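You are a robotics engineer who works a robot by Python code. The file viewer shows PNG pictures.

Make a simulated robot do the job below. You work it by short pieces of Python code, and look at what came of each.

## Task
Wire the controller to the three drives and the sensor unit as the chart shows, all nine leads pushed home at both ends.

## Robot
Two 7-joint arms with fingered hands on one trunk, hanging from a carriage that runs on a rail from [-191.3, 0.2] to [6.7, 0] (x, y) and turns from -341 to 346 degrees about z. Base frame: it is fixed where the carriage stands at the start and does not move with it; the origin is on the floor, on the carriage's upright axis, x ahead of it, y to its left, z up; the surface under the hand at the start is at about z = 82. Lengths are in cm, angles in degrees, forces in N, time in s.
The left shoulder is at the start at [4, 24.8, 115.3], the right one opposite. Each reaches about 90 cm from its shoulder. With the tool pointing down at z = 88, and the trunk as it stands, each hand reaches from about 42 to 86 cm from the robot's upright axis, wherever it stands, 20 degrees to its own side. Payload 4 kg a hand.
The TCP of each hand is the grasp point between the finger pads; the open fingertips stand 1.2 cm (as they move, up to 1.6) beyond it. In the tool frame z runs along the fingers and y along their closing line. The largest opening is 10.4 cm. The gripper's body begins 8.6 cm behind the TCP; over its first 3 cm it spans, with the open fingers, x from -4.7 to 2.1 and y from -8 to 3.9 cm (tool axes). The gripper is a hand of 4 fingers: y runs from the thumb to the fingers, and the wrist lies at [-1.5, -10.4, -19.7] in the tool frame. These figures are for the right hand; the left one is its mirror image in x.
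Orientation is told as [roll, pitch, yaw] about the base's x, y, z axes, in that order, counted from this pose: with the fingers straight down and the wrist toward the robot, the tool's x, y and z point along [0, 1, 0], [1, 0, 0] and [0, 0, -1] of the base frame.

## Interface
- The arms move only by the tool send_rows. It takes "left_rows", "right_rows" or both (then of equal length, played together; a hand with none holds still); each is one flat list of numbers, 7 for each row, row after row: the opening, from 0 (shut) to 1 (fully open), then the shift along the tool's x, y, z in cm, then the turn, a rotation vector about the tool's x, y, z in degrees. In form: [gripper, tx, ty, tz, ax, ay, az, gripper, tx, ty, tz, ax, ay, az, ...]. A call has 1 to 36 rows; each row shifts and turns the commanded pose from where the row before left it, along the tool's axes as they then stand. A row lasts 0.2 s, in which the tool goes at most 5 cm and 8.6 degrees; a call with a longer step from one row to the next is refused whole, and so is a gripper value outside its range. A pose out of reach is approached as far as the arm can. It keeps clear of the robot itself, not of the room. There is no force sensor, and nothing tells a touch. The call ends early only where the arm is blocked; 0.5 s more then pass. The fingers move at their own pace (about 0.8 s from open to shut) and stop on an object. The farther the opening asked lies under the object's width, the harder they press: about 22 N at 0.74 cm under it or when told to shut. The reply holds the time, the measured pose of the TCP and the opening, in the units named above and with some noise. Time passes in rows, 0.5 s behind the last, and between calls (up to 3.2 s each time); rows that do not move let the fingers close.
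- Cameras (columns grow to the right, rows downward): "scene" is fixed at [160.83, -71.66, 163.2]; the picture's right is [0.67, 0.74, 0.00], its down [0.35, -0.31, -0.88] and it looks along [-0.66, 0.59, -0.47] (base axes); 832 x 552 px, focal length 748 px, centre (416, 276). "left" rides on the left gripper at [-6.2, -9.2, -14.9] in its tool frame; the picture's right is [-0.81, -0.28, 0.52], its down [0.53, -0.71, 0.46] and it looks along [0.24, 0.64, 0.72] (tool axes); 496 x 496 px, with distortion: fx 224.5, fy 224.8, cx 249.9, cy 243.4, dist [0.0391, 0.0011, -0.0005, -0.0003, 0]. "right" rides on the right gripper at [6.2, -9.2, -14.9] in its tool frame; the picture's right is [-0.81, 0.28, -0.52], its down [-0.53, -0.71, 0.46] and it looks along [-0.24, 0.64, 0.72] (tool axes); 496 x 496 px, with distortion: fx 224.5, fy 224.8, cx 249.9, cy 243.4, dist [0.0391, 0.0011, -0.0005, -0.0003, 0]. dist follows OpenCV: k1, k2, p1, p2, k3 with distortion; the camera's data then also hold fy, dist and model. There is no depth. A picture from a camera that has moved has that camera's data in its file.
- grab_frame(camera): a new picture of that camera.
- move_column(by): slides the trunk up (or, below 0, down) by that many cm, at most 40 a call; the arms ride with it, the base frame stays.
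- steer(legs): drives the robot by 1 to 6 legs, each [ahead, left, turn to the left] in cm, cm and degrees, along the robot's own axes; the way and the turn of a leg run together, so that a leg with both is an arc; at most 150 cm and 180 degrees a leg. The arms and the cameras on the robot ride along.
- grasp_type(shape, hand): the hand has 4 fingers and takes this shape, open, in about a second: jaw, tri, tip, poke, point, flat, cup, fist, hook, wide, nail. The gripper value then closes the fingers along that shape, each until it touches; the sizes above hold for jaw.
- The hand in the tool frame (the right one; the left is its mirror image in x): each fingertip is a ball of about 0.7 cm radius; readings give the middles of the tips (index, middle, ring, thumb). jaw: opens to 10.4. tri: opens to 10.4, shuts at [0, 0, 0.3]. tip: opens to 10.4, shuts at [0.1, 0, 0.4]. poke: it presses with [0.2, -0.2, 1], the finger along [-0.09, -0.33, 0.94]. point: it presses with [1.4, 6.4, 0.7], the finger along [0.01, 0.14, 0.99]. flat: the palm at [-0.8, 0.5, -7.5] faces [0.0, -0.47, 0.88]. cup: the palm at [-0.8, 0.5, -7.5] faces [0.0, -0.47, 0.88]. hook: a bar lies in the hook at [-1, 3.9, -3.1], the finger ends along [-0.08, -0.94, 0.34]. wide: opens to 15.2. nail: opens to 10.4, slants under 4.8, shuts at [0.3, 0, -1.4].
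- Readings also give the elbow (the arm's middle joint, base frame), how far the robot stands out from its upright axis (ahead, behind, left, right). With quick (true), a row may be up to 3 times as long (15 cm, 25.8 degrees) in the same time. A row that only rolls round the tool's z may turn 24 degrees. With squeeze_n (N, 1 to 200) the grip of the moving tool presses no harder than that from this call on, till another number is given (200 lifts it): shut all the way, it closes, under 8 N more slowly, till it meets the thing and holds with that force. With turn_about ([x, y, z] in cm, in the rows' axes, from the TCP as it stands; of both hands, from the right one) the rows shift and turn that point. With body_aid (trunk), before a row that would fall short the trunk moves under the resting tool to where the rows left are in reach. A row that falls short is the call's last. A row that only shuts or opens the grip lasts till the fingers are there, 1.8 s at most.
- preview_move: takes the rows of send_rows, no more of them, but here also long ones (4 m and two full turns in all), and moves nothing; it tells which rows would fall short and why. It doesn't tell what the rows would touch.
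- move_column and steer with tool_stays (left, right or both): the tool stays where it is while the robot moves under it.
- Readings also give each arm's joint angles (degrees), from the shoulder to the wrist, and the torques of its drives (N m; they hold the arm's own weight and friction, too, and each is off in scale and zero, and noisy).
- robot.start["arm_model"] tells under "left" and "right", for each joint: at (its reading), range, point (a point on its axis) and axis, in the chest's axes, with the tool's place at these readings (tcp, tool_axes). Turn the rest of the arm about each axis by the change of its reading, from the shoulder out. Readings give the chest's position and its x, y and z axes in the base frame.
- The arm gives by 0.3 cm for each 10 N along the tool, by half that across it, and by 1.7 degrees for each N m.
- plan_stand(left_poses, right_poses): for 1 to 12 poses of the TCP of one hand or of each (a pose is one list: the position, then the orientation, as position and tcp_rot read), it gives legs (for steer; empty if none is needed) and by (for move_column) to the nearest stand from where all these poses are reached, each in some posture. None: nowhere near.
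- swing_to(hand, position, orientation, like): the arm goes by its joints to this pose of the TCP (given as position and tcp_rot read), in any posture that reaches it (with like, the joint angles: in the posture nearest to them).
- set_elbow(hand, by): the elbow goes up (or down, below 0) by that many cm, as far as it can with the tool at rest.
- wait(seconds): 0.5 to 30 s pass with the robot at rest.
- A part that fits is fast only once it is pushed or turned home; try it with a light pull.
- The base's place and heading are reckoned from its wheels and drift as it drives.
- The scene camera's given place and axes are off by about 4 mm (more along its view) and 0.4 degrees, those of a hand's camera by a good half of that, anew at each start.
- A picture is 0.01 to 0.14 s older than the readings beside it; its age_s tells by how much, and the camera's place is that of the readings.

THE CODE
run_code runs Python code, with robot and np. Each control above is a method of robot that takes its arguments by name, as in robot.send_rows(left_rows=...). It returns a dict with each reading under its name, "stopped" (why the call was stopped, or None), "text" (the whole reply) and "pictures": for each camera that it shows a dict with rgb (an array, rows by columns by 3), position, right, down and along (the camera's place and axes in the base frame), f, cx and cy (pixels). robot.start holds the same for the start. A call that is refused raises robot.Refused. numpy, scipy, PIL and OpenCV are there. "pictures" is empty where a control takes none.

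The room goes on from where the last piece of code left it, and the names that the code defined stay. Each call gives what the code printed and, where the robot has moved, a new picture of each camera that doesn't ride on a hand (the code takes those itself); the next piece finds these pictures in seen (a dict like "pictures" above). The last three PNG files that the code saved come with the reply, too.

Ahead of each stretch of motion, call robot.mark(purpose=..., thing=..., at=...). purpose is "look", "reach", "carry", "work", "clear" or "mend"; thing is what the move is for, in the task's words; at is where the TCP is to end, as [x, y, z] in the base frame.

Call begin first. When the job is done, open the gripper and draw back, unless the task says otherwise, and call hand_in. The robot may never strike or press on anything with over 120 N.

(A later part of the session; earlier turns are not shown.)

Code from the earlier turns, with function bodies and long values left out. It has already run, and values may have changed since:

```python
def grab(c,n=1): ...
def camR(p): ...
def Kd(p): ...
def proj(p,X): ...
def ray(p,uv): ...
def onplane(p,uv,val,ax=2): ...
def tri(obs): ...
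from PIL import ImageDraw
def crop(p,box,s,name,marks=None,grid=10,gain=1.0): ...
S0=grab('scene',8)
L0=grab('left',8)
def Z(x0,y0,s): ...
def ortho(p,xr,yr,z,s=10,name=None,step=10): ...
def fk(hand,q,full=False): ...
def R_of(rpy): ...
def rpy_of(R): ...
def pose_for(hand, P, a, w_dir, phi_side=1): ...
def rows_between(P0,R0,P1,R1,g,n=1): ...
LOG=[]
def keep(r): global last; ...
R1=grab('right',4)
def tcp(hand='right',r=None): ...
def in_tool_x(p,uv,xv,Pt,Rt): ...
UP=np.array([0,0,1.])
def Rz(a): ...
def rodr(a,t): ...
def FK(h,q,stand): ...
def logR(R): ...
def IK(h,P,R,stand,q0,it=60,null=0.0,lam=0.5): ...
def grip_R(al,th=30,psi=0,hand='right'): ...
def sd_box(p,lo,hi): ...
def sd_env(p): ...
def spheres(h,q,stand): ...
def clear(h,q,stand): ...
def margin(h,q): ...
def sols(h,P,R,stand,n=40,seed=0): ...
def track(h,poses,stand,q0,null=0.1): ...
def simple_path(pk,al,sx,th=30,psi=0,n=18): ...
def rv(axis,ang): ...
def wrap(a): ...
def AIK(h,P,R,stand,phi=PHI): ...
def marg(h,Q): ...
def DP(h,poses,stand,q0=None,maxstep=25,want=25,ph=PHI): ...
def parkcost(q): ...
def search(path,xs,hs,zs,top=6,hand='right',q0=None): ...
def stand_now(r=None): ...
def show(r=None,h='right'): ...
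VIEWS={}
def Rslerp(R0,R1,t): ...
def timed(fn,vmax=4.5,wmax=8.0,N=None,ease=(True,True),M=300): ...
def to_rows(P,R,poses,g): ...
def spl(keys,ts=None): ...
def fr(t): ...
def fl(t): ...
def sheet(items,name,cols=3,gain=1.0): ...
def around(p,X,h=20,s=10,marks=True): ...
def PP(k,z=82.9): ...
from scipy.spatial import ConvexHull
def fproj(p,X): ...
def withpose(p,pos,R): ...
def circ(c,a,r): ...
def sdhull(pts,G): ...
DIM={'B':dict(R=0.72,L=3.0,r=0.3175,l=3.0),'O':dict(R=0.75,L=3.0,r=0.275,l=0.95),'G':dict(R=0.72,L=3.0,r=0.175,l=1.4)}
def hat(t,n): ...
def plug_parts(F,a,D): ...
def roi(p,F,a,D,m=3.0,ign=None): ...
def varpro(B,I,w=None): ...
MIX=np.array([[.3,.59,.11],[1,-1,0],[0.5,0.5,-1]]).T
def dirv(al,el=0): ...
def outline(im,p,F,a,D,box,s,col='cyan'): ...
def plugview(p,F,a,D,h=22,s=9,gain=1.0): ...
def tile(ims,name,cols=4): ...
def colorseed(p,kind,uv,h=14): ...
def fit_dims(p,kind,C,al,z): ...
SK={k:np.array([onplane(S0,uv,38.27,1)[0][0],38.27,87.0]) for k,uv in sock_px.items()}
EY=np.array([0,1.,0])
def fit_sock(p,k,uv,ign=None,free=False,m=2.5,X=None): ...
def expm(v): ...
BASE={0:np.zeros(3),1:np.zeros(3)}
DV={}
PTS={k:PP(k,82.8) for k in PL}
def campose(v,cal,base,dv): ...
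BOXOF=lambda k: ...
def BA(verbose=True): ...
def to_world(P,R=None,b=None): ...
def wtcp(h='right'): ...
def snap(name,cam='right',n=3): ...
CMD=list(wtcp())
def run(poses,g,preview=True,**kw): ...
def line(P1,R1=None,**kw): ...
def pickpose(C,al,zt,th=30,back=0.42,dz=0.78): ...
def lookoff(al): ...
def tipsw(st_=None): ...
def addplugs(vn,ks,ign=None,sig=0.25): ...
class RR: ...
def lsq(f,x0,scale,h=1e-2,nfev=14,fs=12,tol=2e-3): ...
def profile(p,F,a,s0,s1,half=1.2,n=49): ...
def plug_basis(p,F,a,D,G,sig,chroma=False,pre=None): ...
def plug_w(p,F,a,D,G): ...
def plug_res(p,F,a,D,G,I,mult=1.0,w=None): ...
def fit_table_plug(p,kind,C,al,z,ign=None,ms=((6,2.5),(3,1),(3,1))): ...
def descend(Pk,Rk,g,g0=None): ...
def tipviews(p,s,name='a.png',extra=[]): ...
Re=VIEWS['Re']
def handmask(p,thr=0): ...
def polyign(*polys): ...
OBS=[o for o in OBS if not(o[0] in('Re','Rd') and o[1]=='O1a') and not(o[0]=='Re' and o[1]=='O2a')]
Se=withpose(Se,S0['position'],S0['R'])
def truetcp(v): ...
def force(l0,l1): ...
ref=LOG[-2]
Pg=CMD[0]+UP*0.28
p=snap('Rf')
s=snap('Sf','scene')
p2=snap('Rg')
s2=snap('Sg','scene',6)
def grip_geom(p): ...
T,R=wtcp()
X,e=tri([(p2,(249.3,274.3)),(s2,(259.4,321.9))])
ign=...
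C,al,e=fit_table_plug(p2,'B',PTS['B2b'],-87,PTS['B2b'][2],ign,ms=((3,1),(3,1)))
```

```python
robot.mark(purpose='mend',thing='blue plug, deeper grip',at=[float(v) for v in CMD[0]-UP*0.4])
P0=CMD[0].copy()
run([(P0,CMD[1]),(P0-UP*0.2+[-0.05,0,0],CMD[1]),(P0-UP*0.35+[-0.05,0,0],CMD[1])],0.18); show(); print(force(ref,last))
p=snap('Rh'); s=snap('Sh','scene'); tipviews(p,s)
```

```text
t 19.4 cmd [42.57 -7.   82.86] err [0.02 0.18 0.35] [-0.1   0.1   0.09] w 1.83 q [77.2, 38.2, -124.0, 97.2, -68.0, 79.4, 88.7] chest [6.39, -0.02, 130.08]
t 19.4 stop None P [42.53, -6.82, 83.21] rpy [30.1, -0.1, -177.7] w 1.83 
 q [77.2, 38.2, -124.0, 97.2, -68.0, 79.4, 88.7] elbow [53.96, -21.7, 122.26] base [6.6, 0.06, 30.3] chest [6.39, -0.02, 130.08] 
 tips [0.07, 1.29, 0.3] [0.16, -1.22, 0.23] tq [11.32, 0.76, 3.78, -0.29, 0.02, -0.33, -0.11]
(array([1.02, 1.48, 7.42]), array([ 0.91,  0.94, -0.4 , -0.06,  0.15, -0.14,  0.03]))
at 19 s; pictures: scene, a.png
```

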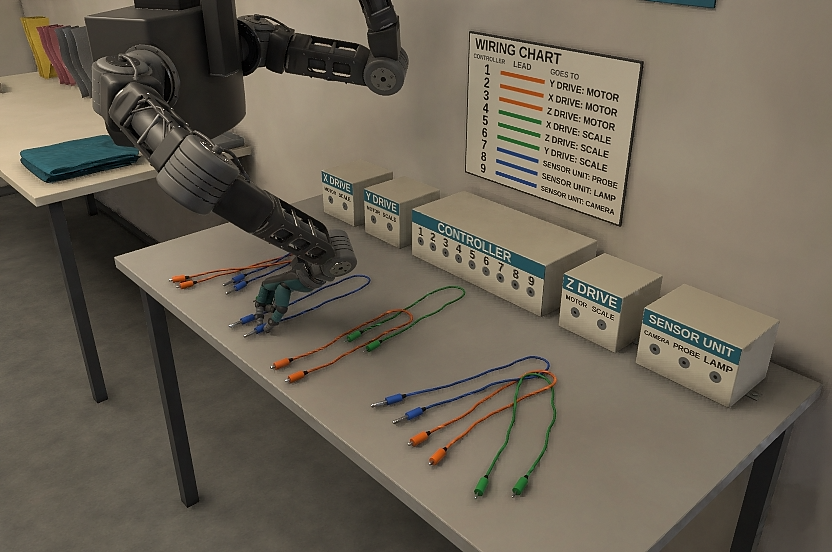

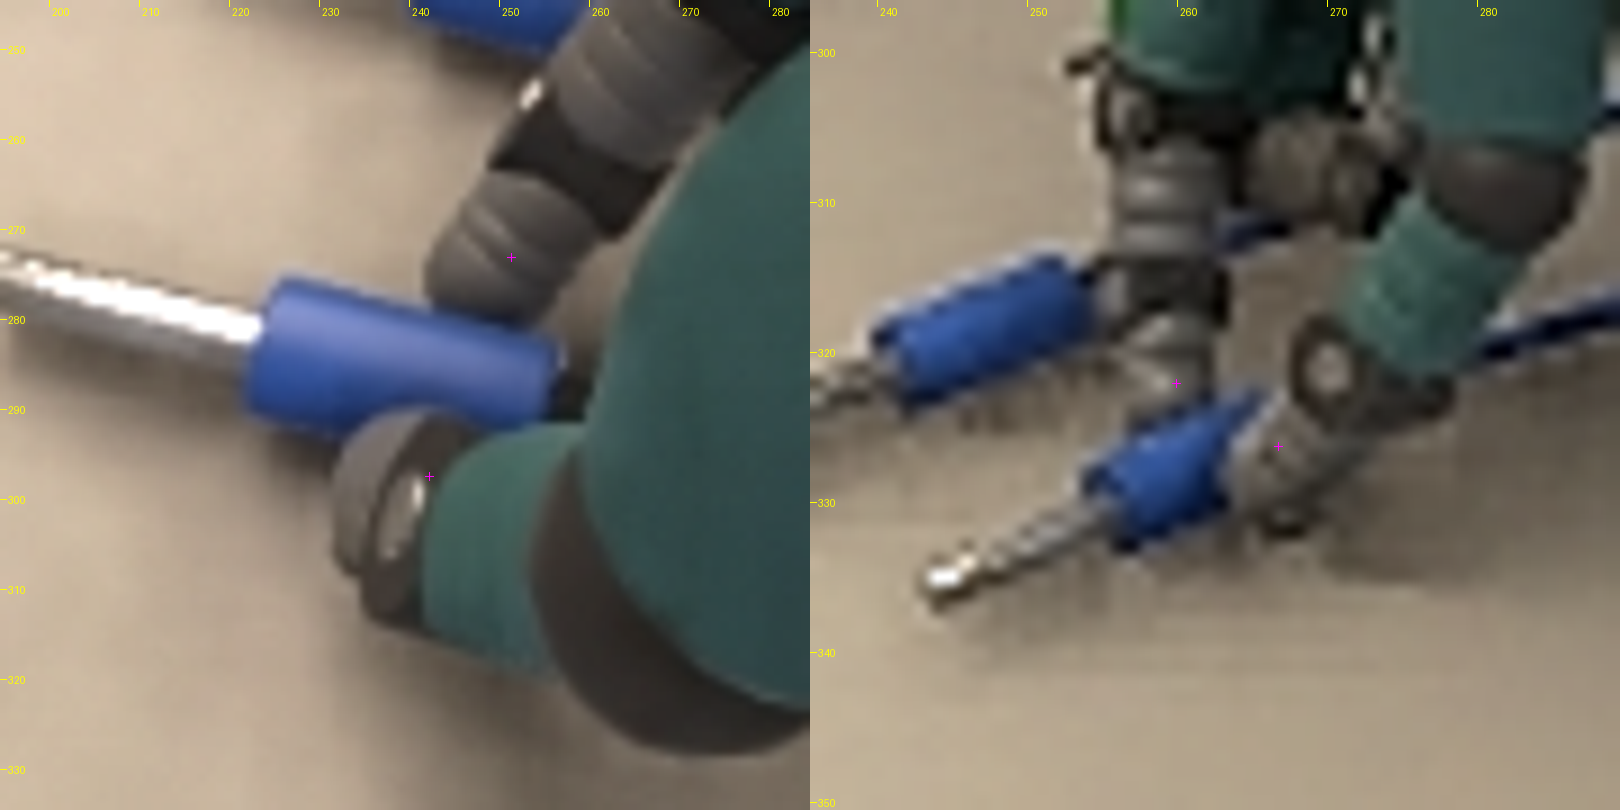

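```python
robot.mark(purpose='reach',thing='blue lead',at=[float(v) for v in CMD[0]])
run([(CMD[0],CMD[1])],0.0); show(); print(force(ref,last))
p=snap('Ri'); s=snap('Si','scene'); tipviews(p,s)
```

```text
t 20.1 cmd [42.57 -7.   82.86] err [0.02 0.2  0.33] [-0.1  -0.    0.09] w 1.62 q [77.2, 38.3, -124.0, 97.3, -68.1, 79.3, 88.7] chest [6.39, -0.01, 130.07]
t 20.1 stop None P [42.53, -6.8, 83.19] rpy [30.1, 0.0, -177.7] w 1.62 
 q [77.2, 38.3, -124.0, 97.3, -68.1, 79.3, 88.7] elbow [53.96, -21.7, 122.26] base [6.61, 0.06, 30.3] chest [6.39, -0.01, 130.07] 
 tips [0.29, 1.15, 0.19] [0.18, -1.16, 0.23] tq [10.83, 1.5, 4.15, 0.04, 0.31, 0.0, -0.19]
(array([1.62, 1.92, 5.58]), array([ 0.33,  1.67, -0.07, -0.14,  0.17, -0.11, -0.12]))
at 20 s; pictures: scene, a.png
```

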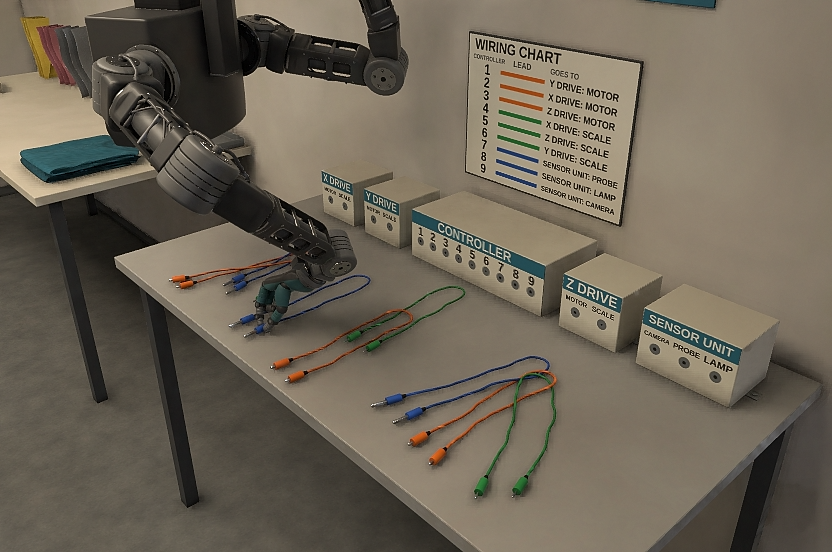

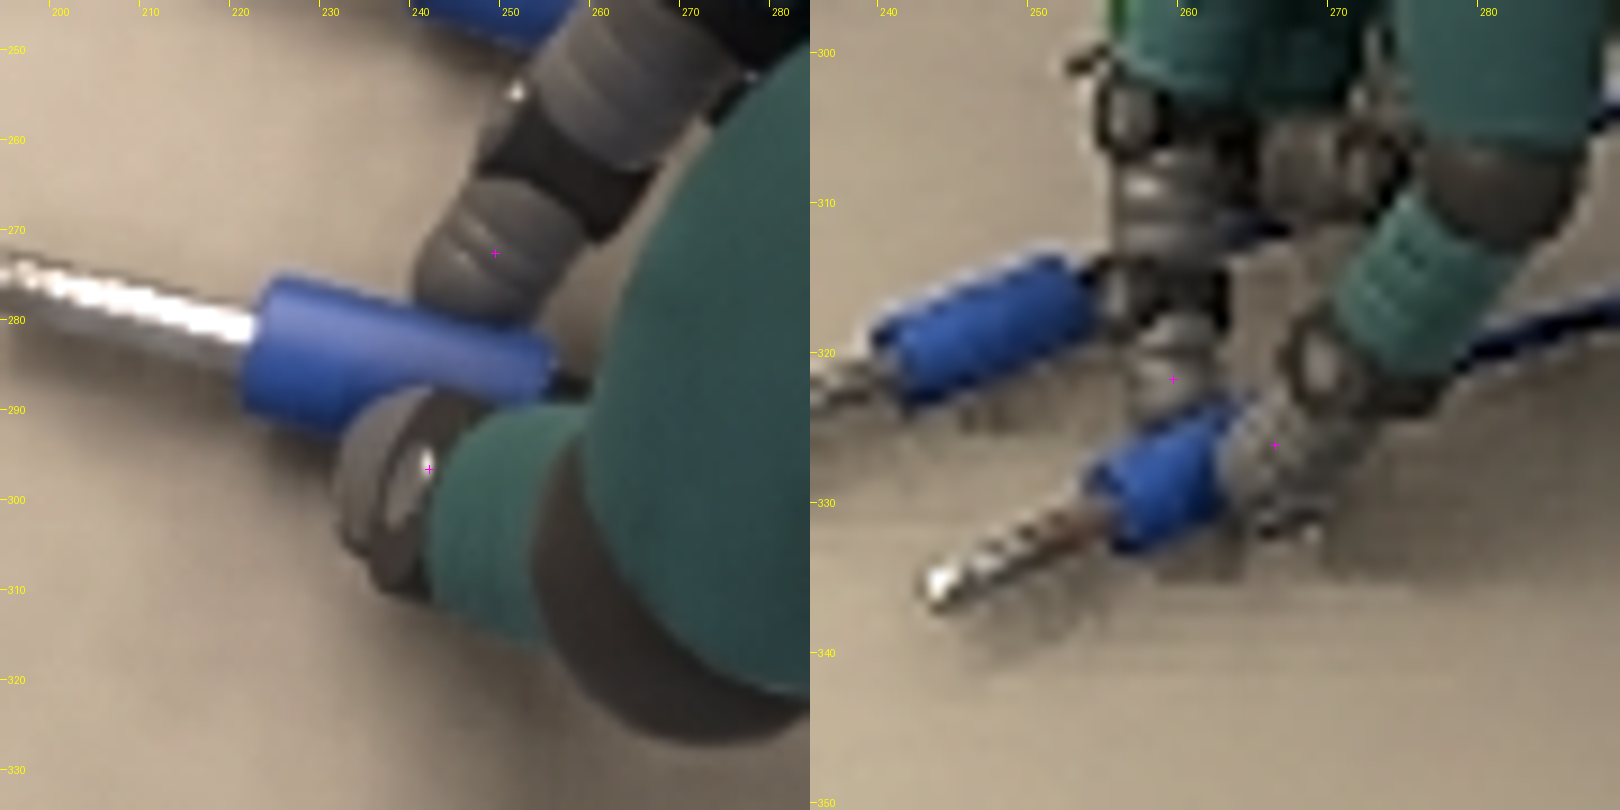

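```python
robot.mark(purpose='carry',thing='blue lead to controller 7',at=[65.8,33.5,87.9])
P0=CMD[0].copy()
run([(P0+UP*0.7,CMD[1]),(P0+UP*2.2,CMD[1]),(P0+UP*4.5+[0.3,0.8,0],CMD[1])],0.0); show(); print(force(ref,last))
p=snap('Rj'); s=snap('Sj','scene',6); tipviews(p,s)
```

```text
t 21.4 cmd [42.87 -6.2  87.36] err [-0.13  0.1  -0.02] [-0.    0.1   0.09] w 1.29 q [81.6, 40.6, -122.4, 102.1, -66.2, 82.6, 91.3] chest [6.37, -0.02, 130.07]
t 21.4 stop None P [42.68, -6.1, 87.34] rpy [30.0, -0.1, -177.7] w 1.29 
 q [81.6, 40.6, -122.4, 102.1, -66.2, 82.6, 91.3] elbow [54.35, -22.72, 124.6] base [6.6, 0.06, 30.3] chest [6.37, -0.02, 130.07] 
 tips [0.18, 1.18, 0.26] [0.14, -1.14, 0.18] tq [12.23, -0.03, 5.63, 0.86, 0.69, 0.52, -0.01]
(array([1.57, 0.69, 0.11]), array([ 0.04,  0.49,  0.04,  0.1 ,  0.  , -0.02, -0.04]))
at 22 s; pictures: scene, a.png
```

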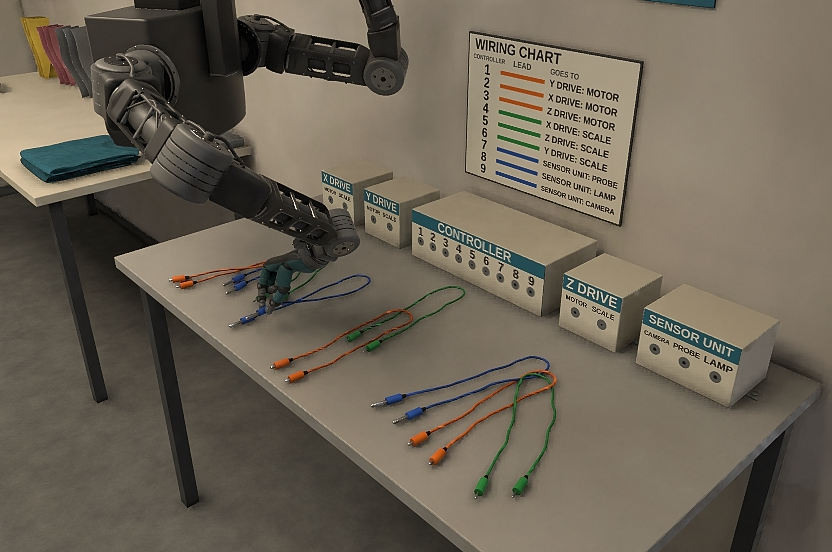

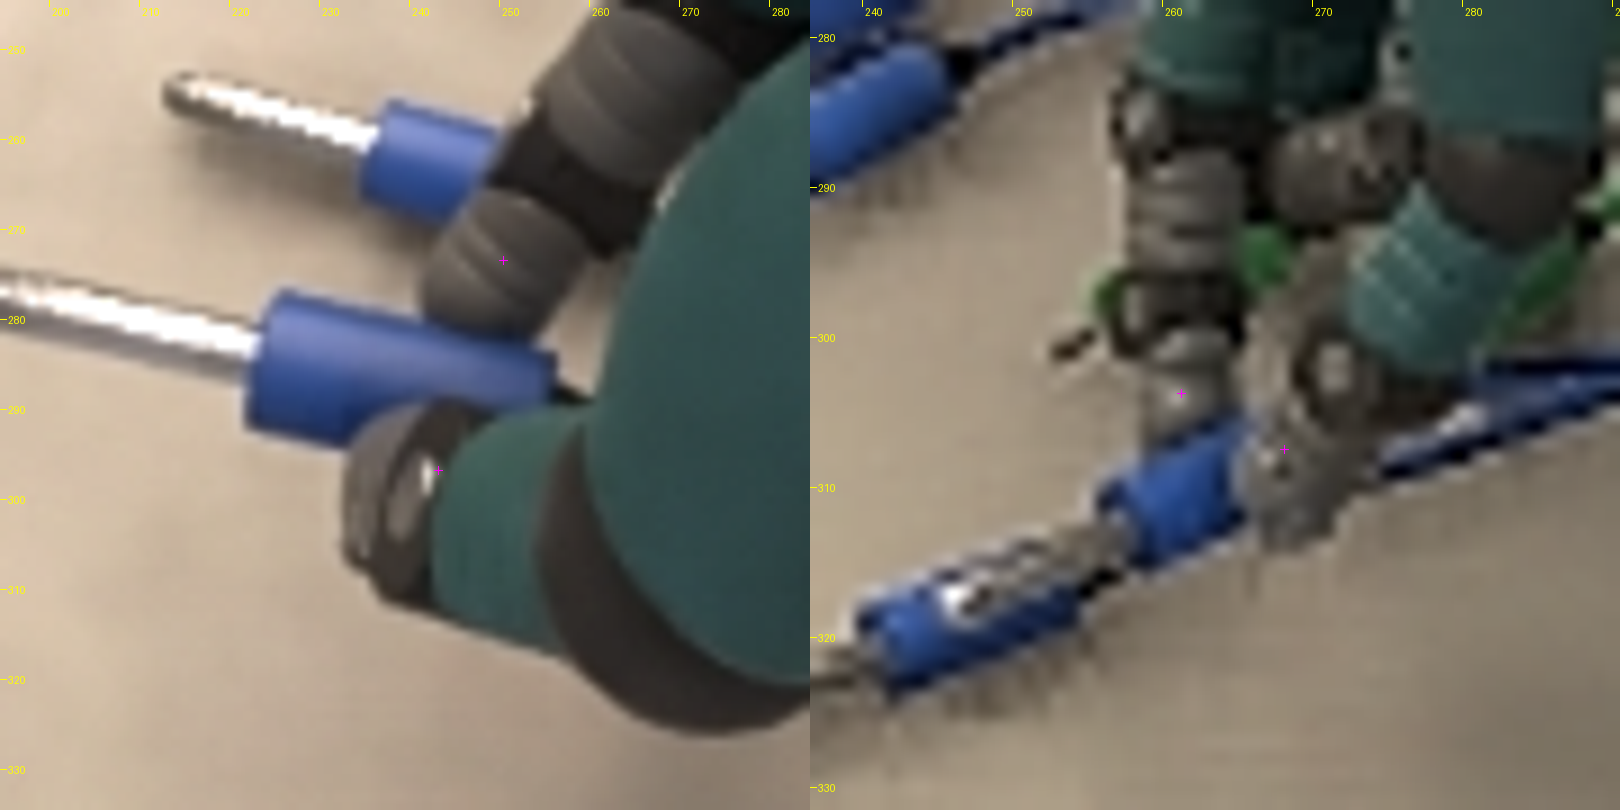

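```python
FING=[((0.15,1.2,0.6,.78),(0.4,1.9,-1.2,.9)),((0.4,1.9,-1.2,.9),(0.6,3.2,-3.3,.95)),((0.6,3.2,-3.3,.95),(1.1,3.3,-8,1.2)),
      ((0.1,-1.3,0.7,.9),(0.15,-2.0,-1.3,1.05)),((0.15,-2.0,-1.3,1.05),(0,-3.3,-4.5,1.3)),((0,-3.3,-4.5,1.5),(0,-3,-8,2.0)),
      ((-1.05,3.2,-3,.95),(-0.95,0,-3,.9)),((-2.9,2.4,-3.2,.95),(-2.65,-0.7,-3.4,.9)),((-1.05,3.2,-3,.95),(-1.1,3.5,-8,1.2)),((-2.9,2.4,-3.2,.95),(-3.3,3,-8,1.3)),((-1.2,1,-8.5,3.2),(-1.5,-5.6,-13.3,4.3))]
def finger_polys(p,T,R,n=None,grow=0):
    out=[]
    for a_,b_ in FING[:n]:
        pts=[]
        for s in (a_,b_):
            c=T+R@np.array(s[:3]); v=c-p['position']; v/=np.linalg.norm(v); pts.append(circ(c,v,s[3]+grow))
        out.append(fproj(p,np.vstack(pts)))
    return out
def finger_ign(p,T,R,px=1.0,grow=0.0):
    polys=finger_polys(p,T,R,6 if p['cam']=='right' else None,grow)
    return lambda G: np.any([sdhull(q,G)<px for q in polys],0)
def frame(a):
    u=np.cross(a,UP); u/=np.linalg.norm(u); return u,np.cross(u,a)
def fit_held(views,kind,F,a,ms=((4,2),(2.5,1),(2.5,1)),prior=None,bgs=None):
    D=DIM[kind]
    for m,sm in ms:
        u,w=frame(a); dat=[]
        for p,ign in views:
            G,I=roi(p,F,a,D,m,ign); dat.append((p,G,I@MIX,plug_w(p,F,a,D,G)*(0.3 if sm>1 else 1)))
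        def fa(x,F=F,a=a): b=a+u*x[3]+w*x[4]; return F+x[:3],b/np.linalg.norm(b)
        def f(x):
            r=[plug_res(p,*fa(x),D,G,I,sm,ww) for p,G,I,ww in dat]
            if prior: r.append(prior(*fa(x)))
            return np.concatenate(r)
        x,r=lsq(f,np.zeros(5),[1,1,1,.4,.4]); F,a=fa(x)
    return F,a,np.sqrt((r.fun**2).mean())
def heldview(p,F,a,kind,T,R,h,s,extra=None):
    c=np.round(fproj(p,F)[0]); box=(c[0]-h,c[1]-h,c[0]+h,c[1]+h); im=crop(p,box,s,None,gain=1.3,marks=extra); outline(im,p,F,a,DIM[kind],box,s)
    d=ImageDraw.Draw(im)
    for q in finger_polys(p,T,R,5):
        q=q[ConvexHull(q,qhull_options='QJ').vertices]; q=(q-np.array(box[:2],int)+.5)*s; d.line([tuple(t) for t in np.vstack([q,q[:1]])],fill='red')
    return im
def angs(a): return np.degrees([np.arctan2(a[1],a[0]),np.arcsin(a[2])])
T,R=wtcp(); Ft0=np.array([1.3,0.05,1.75]); at0=np.array([np.cos(np.radians(30)),0,0.5])
F,a,e=fit_held([(p,finger_ign(p,T,R)),(s,finger_ign(s,T,R))],'B',T+R@Ft0,R@at0)
Ft,at=R.T@(F-T),R.T@a; print(F,angs(a),e,Ft,at)
tile([heldview(p,F,a,'B',T,R,45,9),heldview(s,F,a,'B',T,R,27,15)],'a.png',2)
```

```text
[42.94 -8.38 86.42] [-82.8    2.44] 5.2890064583184415 [ 1.52 -0.1   1.94] [ 0.88 -0.08  0.46]
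at 22 s; pictures: a.png
```

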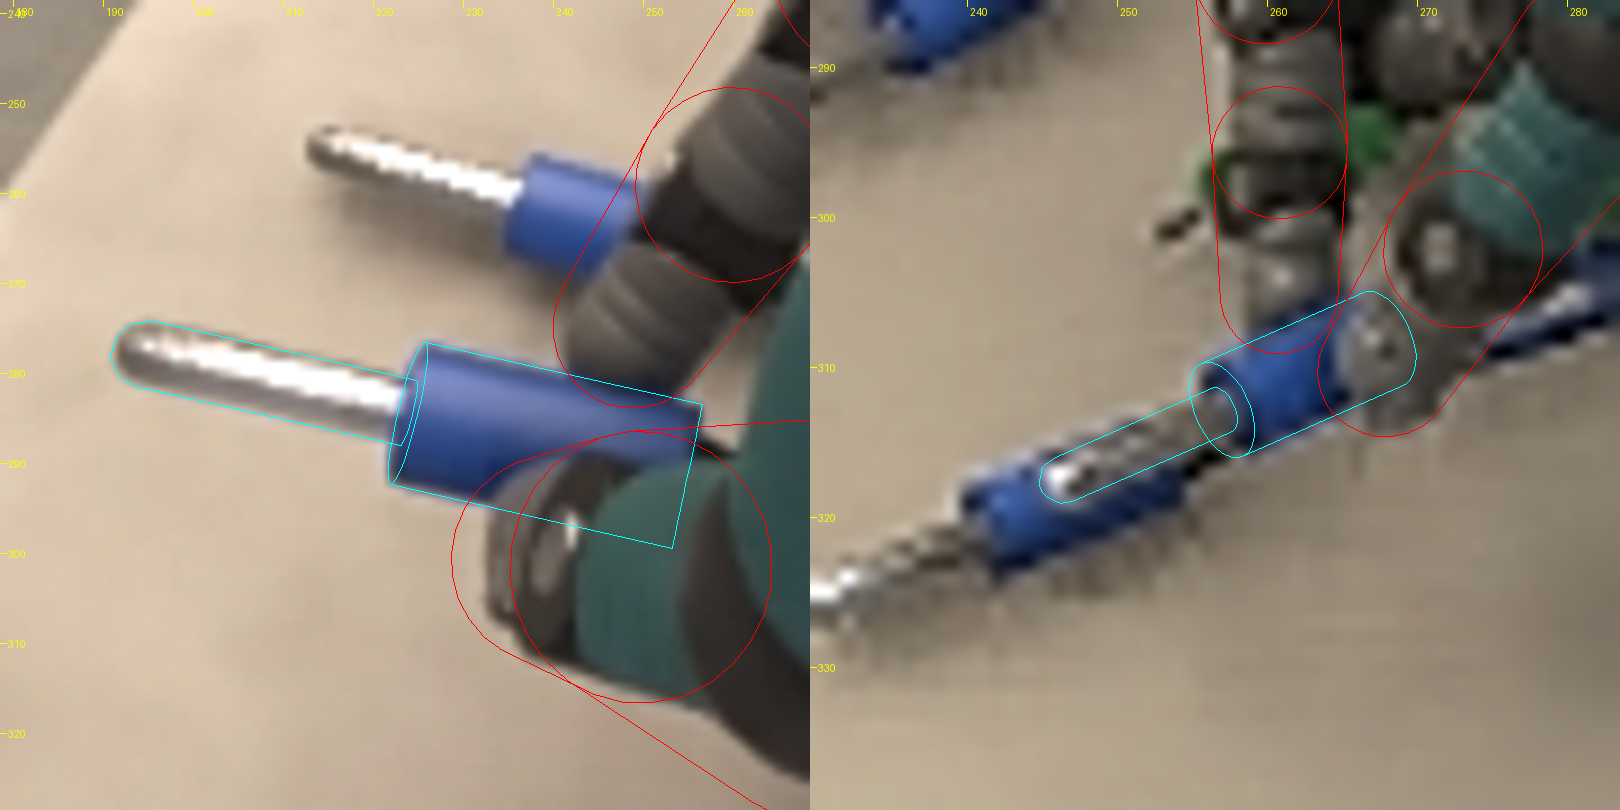

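```python
def align(a,b):
    v=np.cross(a,b); s=np.linalg.norm(v); return np.eye(3) if s<1e-9 else rodr(v/s,np.arctan2(s,a@b))
def inspose(sock,Ft,at,kind,gap,psi=0,th=30):
    Rr=grip_R(90,th,psi); R=align(Rr@at,EY)@Rr
    return SK[sock]-EY*(DIM[kind]['l']+gap)-R@Ft,R
def decomp(R,th=30):
    a=R@np.array([np.cos(np.radians(th)),0,np.sin(np.radians(th))]); al=np.degrees(np.arctan2(a[1],a[0]))
    return al,logR(grip_R(al,th).T@R)
def arc(keys,R1,al0=None,al1=None,ts=None,tr=(0.0,1.0),th=30):
    # path through position keys; the heading of the pin turns from al0 to al1, the rest of the turn is blended
    P0,R0_=CMD; a0,d0=decomp(R0_,th); a1,d1=decomp(R1,th)
    if al0 is not None: a0=al0+wrap(a0-al0)
    if al1 is not None: a1=al1+wrap(a1-al1)
    K=np.vstack([P0]+list(keys)); 
    if ts is None: c=np.r_[0,np.cumsum(np.linalg.norm(np.diff(K,axis=0),axis=1))]; ts=c/c[-1]
    sp=spl(K,ts)
    def fn(t):
        u=np.clip((t-tr[0])/(tr[1]-tr[0]),0,1)
        return sp(t),grip_R(a0+(a1-a0)*u,th)@expm(d0+(d1-d0)*u)
    return timed(fn,vmax=4.6,wmax=8.3)
def check(poses,stand=None,q0=None,verbose=True):
    stand=stand or stand_now(); q0=np.array(last['right_joint angles']) if q0 is None else q0
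    r=DP('right',poses,stand,q0)
    if r is None: print('no IK'); return None
    c,Q=r; cl=np.array([clear('right',q,stand) for q in Q]); SL=spheres('left',np.array(last['left_joint angles']),stand)
    dl=min((np.linalg.norm(S[:,None,:3]-SL[None,2:,:3],axis=2)-S[:,None,3]-SL[None,2:,3]).min() for S in [spheres('right',q,stand) for q in Q])
    if verbose: print('n',len(poses),'cost %.0f margin %.0f'%(c,marg('right',Q).min()),'clear arm/hand/trunk',cl.min(0),'other arm %.1f'%dl,'end q',np.round(Q[-1]))
    return c,Q
TAB=81.9; FACE=38.78; BOX=[(0.3,14.0,53),(18.6,32.5,53),(37.0,77.5,55.5),(82.1,95.9,53),(100.6,119.6,53)]
Pi,Ri=inspose('7',Ft,at,'B',1.5); print(Pi,rpy_of(Ri))
poses=arc([[47,-1,94],[57,14,97],Pi+[-0.8,-4.5,1.5],Pi],Ri,-88,90,ts=[0,0.2,0.55,0.88,1],tr=(0,0.92))
check(poses); run(poses,0.0); show()
p=snap('Rk'); s=snap('Sk','scene',6); T,R=wtcp()
crop(p,(0,0,496,496),2.5,'a.png',grid=20,marks=fproj(p,np.array([SK[k] for k in ['4','5','6','7','8','9','Zm','Zs','cam']])))
tile([heldview(p,T+R@Ft,R@at,'B',T,R,50,8,fproj(p,SK['7'])),heldview(s,T+R@Ft,R@at,'B',T,R,27,15,fproj(s,SK['7']))],'b.png',2)
```

```text
[65.74 32.09 87.6 ] [27.55 -0.1  -4.81]
n 23 cost 722 margin 15 clear arm/hand/trunk [13.35  6.29 14.99] other arm 22.4 end q [  83.   11. -124.   71. -143.   49.  -37.]
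t 26.6 cmd [65.74 32.09 87.6 ] err [-0.1   0.05  0.1 ] [-0.14  0.12 -0.01] w 0.0 q [83.3, 10.6, -123.5, 70.8, -142.0, 48.9, -37.7] chest [6.45, 0.04, 129.75]
t 26.6 stop None P [65.64, 32.11, 87.7] rpy [27.4, 0.0, -4.9] w 0.0 
 q [83.3, 10.6, -123.5, 70.8, -142.0, 48.9, -37.7] elbow [51.79, -6.04, 124.46] base [6.6, 0.06, 30.3] chest [6.45, 0.04, 129.75] 
 tips [0.18, 0.36, 0.3] [-0.37, -0.27, 0.15] tq [18.65, 0.3, 5.41, -2.13, -0.59, 0.06, 0.09]
at 27 s; pictures: scene, a.png, b.png
```

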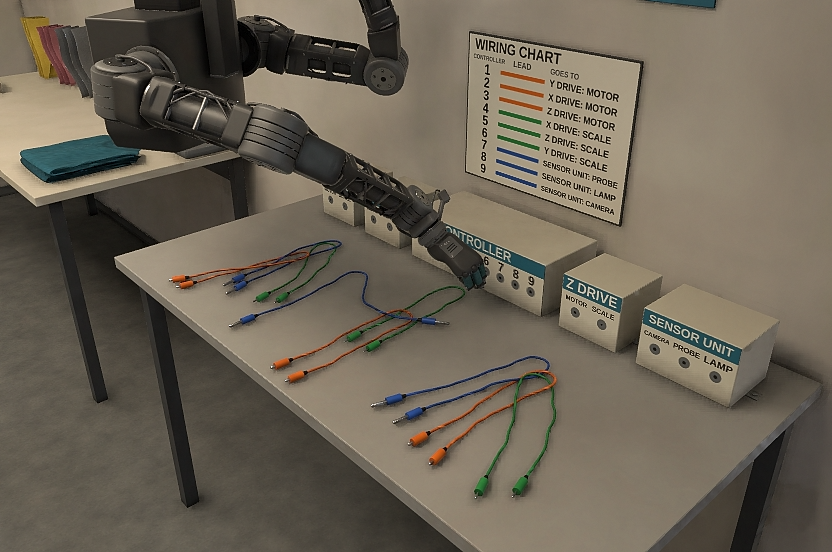

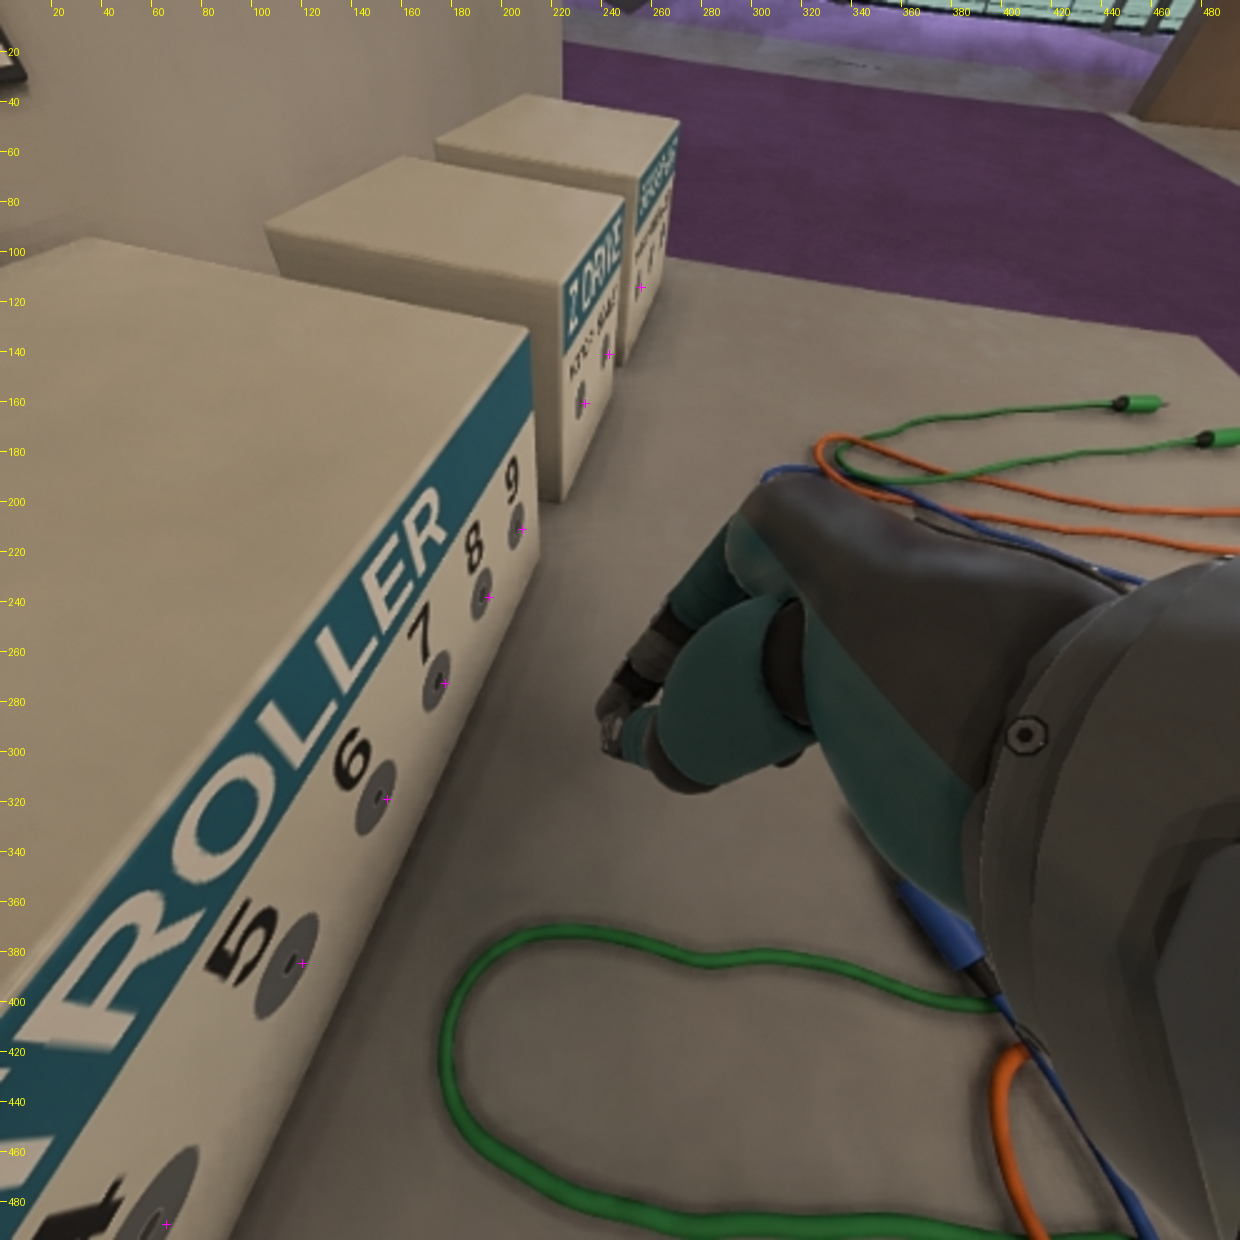

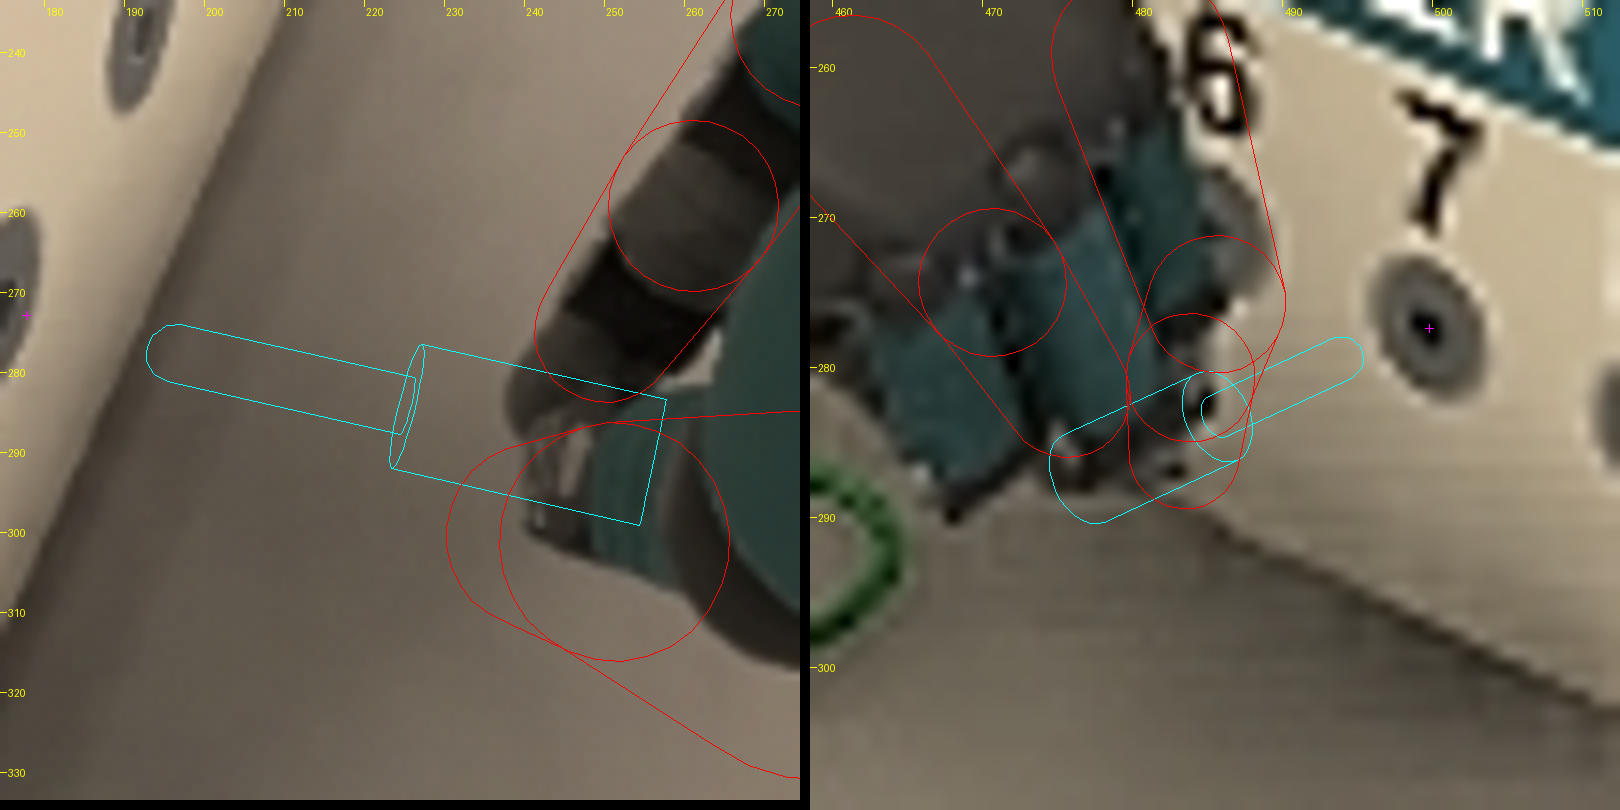

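```python
for l in LOG: print(l['time'],l['right_gripper_width'],l['right_fingertips'])
Rk=VIEWS['Rk']; Sk=VIEWS['Sk']
seeds={'5':(114.8,385.5),'6':(150,318.5),'7':(174.5,271.8),'8':(192.3,237),'9':(206,210),'Zm':(231.7,159.5),'Zs':(241.8,140)}
ims=[]
for k,uv in seeds.items():
    x,e=fit_sock(Rk,k,uv,free=k in '567'); print(k,x,e); OBS.append(('Rk','s'+k,x[:2],0.15))
    ims.append(crop(Rk,(x[0]-25,x[1]-25,x[0]+25,x[1]+25),8,None,marks=[x[:2]],gain=1.5))
tile(ims,'a.png',4)
crop(Sk,(220,255,500,360),6,'b.png')
```

```text
0.9 10.32 [[0.14, 5.85, 0.31], [-0.89, -0.28, -4.35], [-2.5, -0.79, -5.01], [-0.02, -5.93, 0.22]]
3.4 10.38 [[0.07, 5.8, 0.19], [-0.99, -0.29, -4.74], [-2.43, -0.69, -5.4], [0.01, -5.98, 0.25]]
5.0 10.38 [[0.07, 5.8, 0.19], [-0.99, -0.29, -4.74], [-2.43, -0.69, -5.4], [0.01, -5.98, 0.25]]
6.1 10.38 [[0.07, 5.8, 0.19], [-0.99, -0.29, -4.74], [-2.43, -0.69, -5.4], [0.01, -5.98, 0.25]]
12.2 3.45 [[-0.08, 2.3, 0.45], [-0.95, -0.4, -4.69], [-2.54, -0.71, -5.6], [0.01, -2.53, 0.35]]
14.8 3.52 [[-0.08, 2.3, 0.45], [-0.95, -0.4, -4.69], [-2.5, -0.74, -5.5], [0.01, -2.53, 0.35]]
15.9 3.52 [[-0.08, 2.3, 0.45], [-0.95, -0.4, -4.69], [-2.5, -0.74, -5.5], [0.01, -2.53, 0.35]]
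17.2 3.3 [[0.01, 2.36, 0.4], [-0.95, -0.4, -4.69], [-2.5, -0.74, -5.5], [0.23, -2.33, 0.24]]
18.3 2.01 [[0.26, 1.21, 0.18], [-0.86, -0.37, -5.54], [-2.46, -0.6, -6.33], [0.13, -1.1, 0.15]]
19.4 1.83 [[0.07, 1.29, 0.3], [-0.8, -0.44, -5.38], [-2.39, -0.51, -6.28], [0.16, -1.22, 0.23]]
20.1 1.62 [[0.29, 1.15, 0.19], [-0.89, -0.33, -5.77], [-2.52, -0.41, -6.37], [0.18, -1.16, 0.23]]
21.4 1.29 [[0.18, 1.18, 0.26], [-0.88, -0.28, -5.89], [-2.58, -0.36, -6.63], [0.14, -1.14, 0.18]]
26.6 0.0 [[0.18, 0.36, 0.3], [-0.98, -0.31, -5.61], [-2.5, -0.67, -6.33], [-0.37, -0.27, 0.15]]
5 [115.18 384.91   1.07   0.17   0.43] 4.006801660099547
6 [150.27 318.32   1.07   0.15   0.41] 3.8613401396212086
7 [174.37 272.     1.07   0.27   0.41] 4.9941360354064965
8 [192.24 237.28   1.1    0.33   0.65] 6.4298340665694855
9 [206.07 210.06   1.1    0.33   0.65] 6.731562331388007
Zm [231.68 159.52   1.1    0.29   0.65] 6.958865609491428
Zs [241.48 139.99   1.1    0.19   0.65] 6.28255774411061
at 27 s; pictures: a.png, b.png
```

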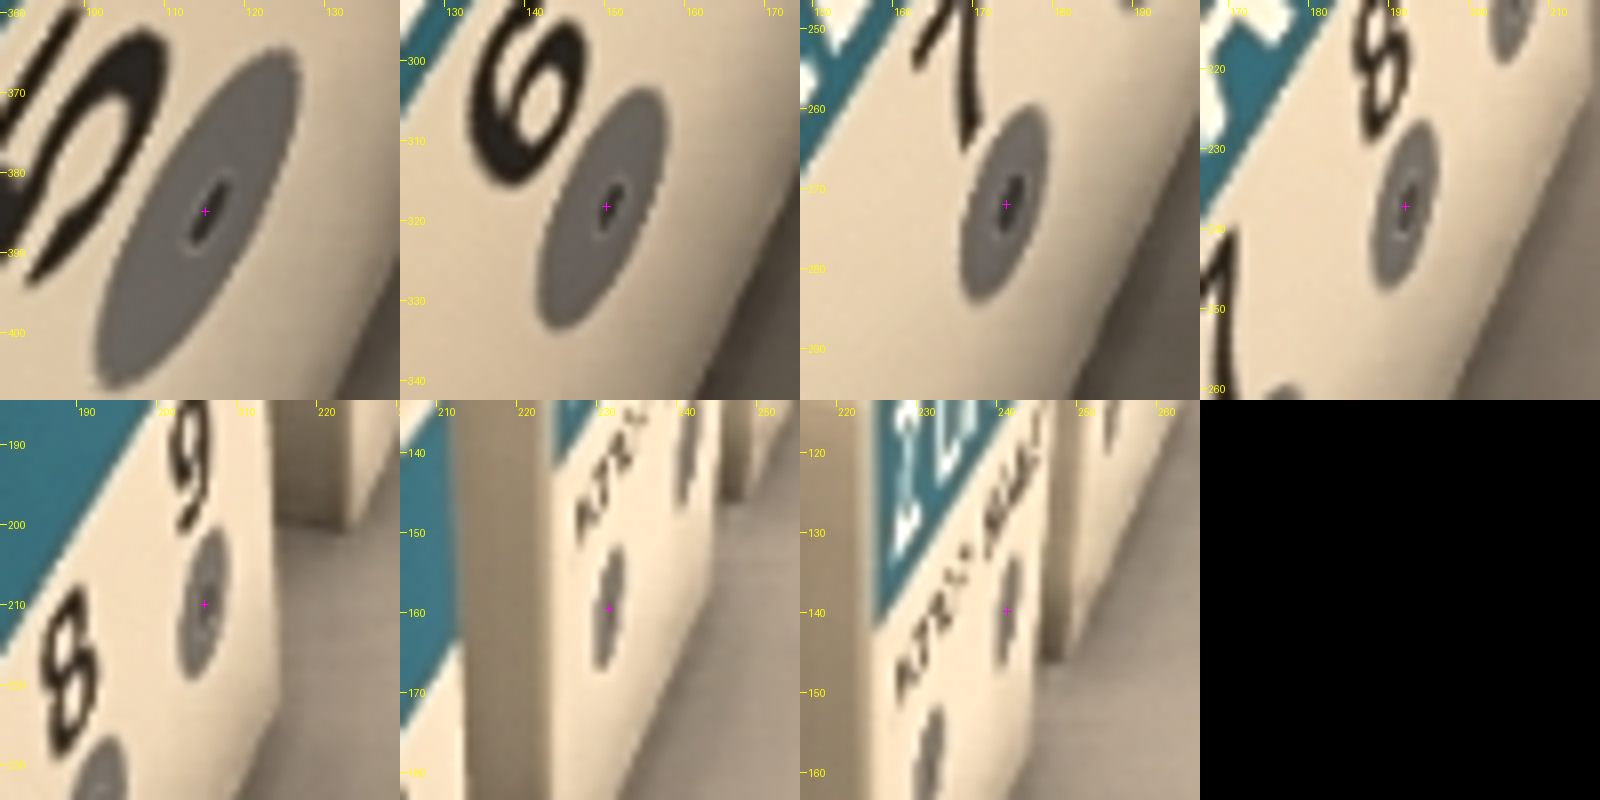

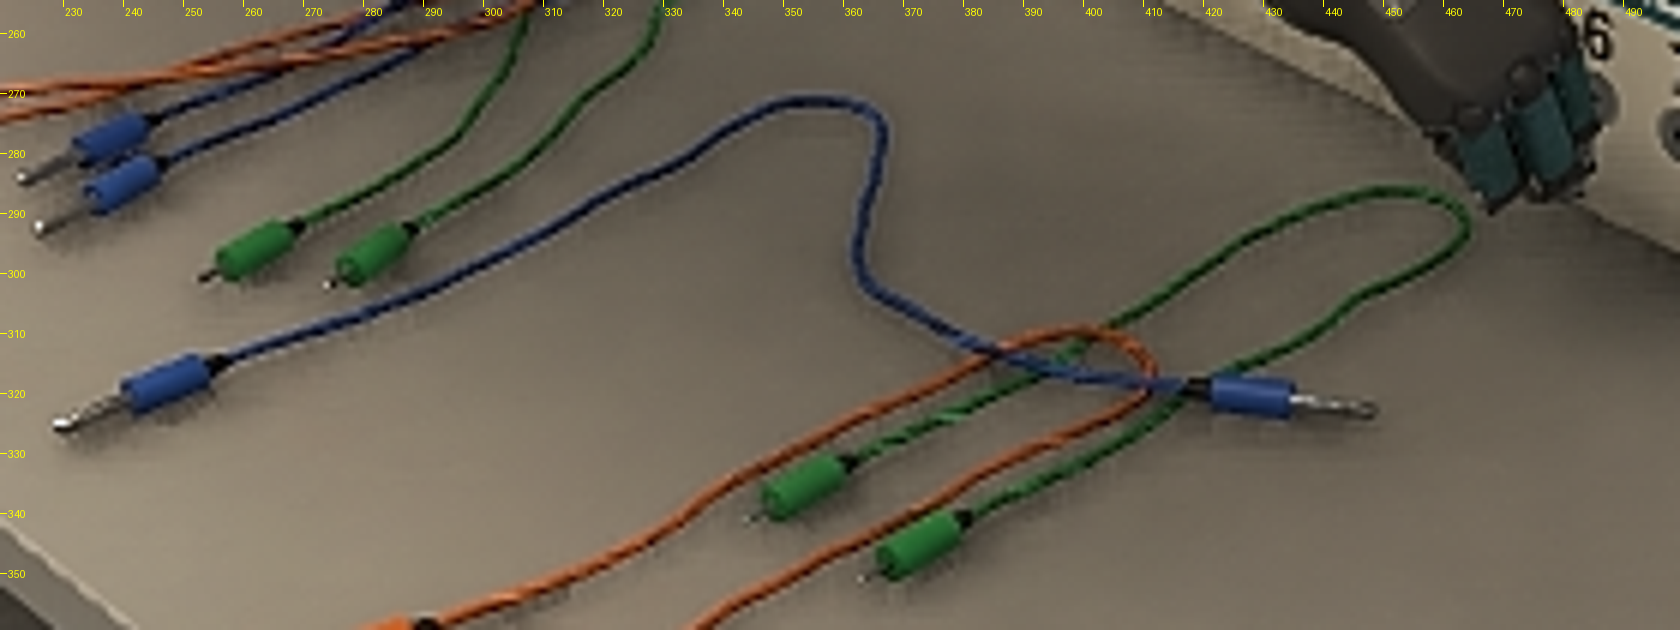

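```python
r=BA(); print(SK['7'],SK['lamp'])
tile([crop(R1,(200,320,260,390),11,None,gain=2.2),crop(R1,(240,200,300,270),11,None,gain=2.2),crop(L0,(250,330,310,400),11,None,gain=2.2)],'a.png',3)
tile([crop(S0,(262,150,332,205),12,None,gain=2),crop(S0,(380,120,450,175),12,None,gain=2),crop(VIEWS['Sd'],(255,275,325,330),12,None,gain=2),crop(VIEWS['Sj'],(240,275,310,330),12,None,gain=2)],'b.png',2)
```

```text
cost 66.4 n 144 {'scene': array([-0.15,  0.29,  0.05,  0.17,  0.12,  0.16]), 'right': array([ 0.01, -0.  , -0.38, -0.1 , -0.14, -0.36]), 'left': array([-0.08,  0.02,  0.2 , -0.14, -0.03,  0.22])} {'zt': np.float64(81.70719614015474), 'hs': np.float64(5.018118388822991), 'yf': np.float64(38.82819911631778), 'yaw': np.float64(0.032627245955971634), 'yb': array([-0., -0.,  0.,  0., -0.])} {0: array([0., 0., 0.]), 1: array([ 0.08, -0.09,  0.03])}
L0 9 rms 0.18 max 0.55 TC2 [ 0.02  0.02 -0.01  0.02  0.02 -0.01]
R0 15 rms 0.10 max 0.29 B3a [ 0.02  0.06 -0.    0.02 -0.02 -0.02]
Ra 16 rms 0.17 max 0.48 B3a [-0.05 -0.03  0.04 -0.03  0.01  0.03]
Rb 1 rms 0.09 max 0.13 TC1 [ 0.    0.02  0.    0.01  0.   -0.01]
Rc 4 rms 0.15 max 0.30 O1b [-0.03 -0.03  0.01 -0.01  0.03  0.07]
Rd 6 rms 0.16 max 0.46 B1a [ 0.04 -0.02 -0.04 -0.01 -0.02  0.01]
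Re 4 rms 0.20 max 0.48 TC1 [-0.01  0.02  0.09  0.01  0.01  0.  ]
Rk 7 rms 0.05 max 0.10 s6 [ 0.   -0.02 -0.06 -0.01  0.04 -0.02]
S0 37 rms 0.12 max 0.44 G2a None
[65.85 38.83 86.73] [116.15  38.86  86.73]
at 27 s; pictures: a.png, b.png
```

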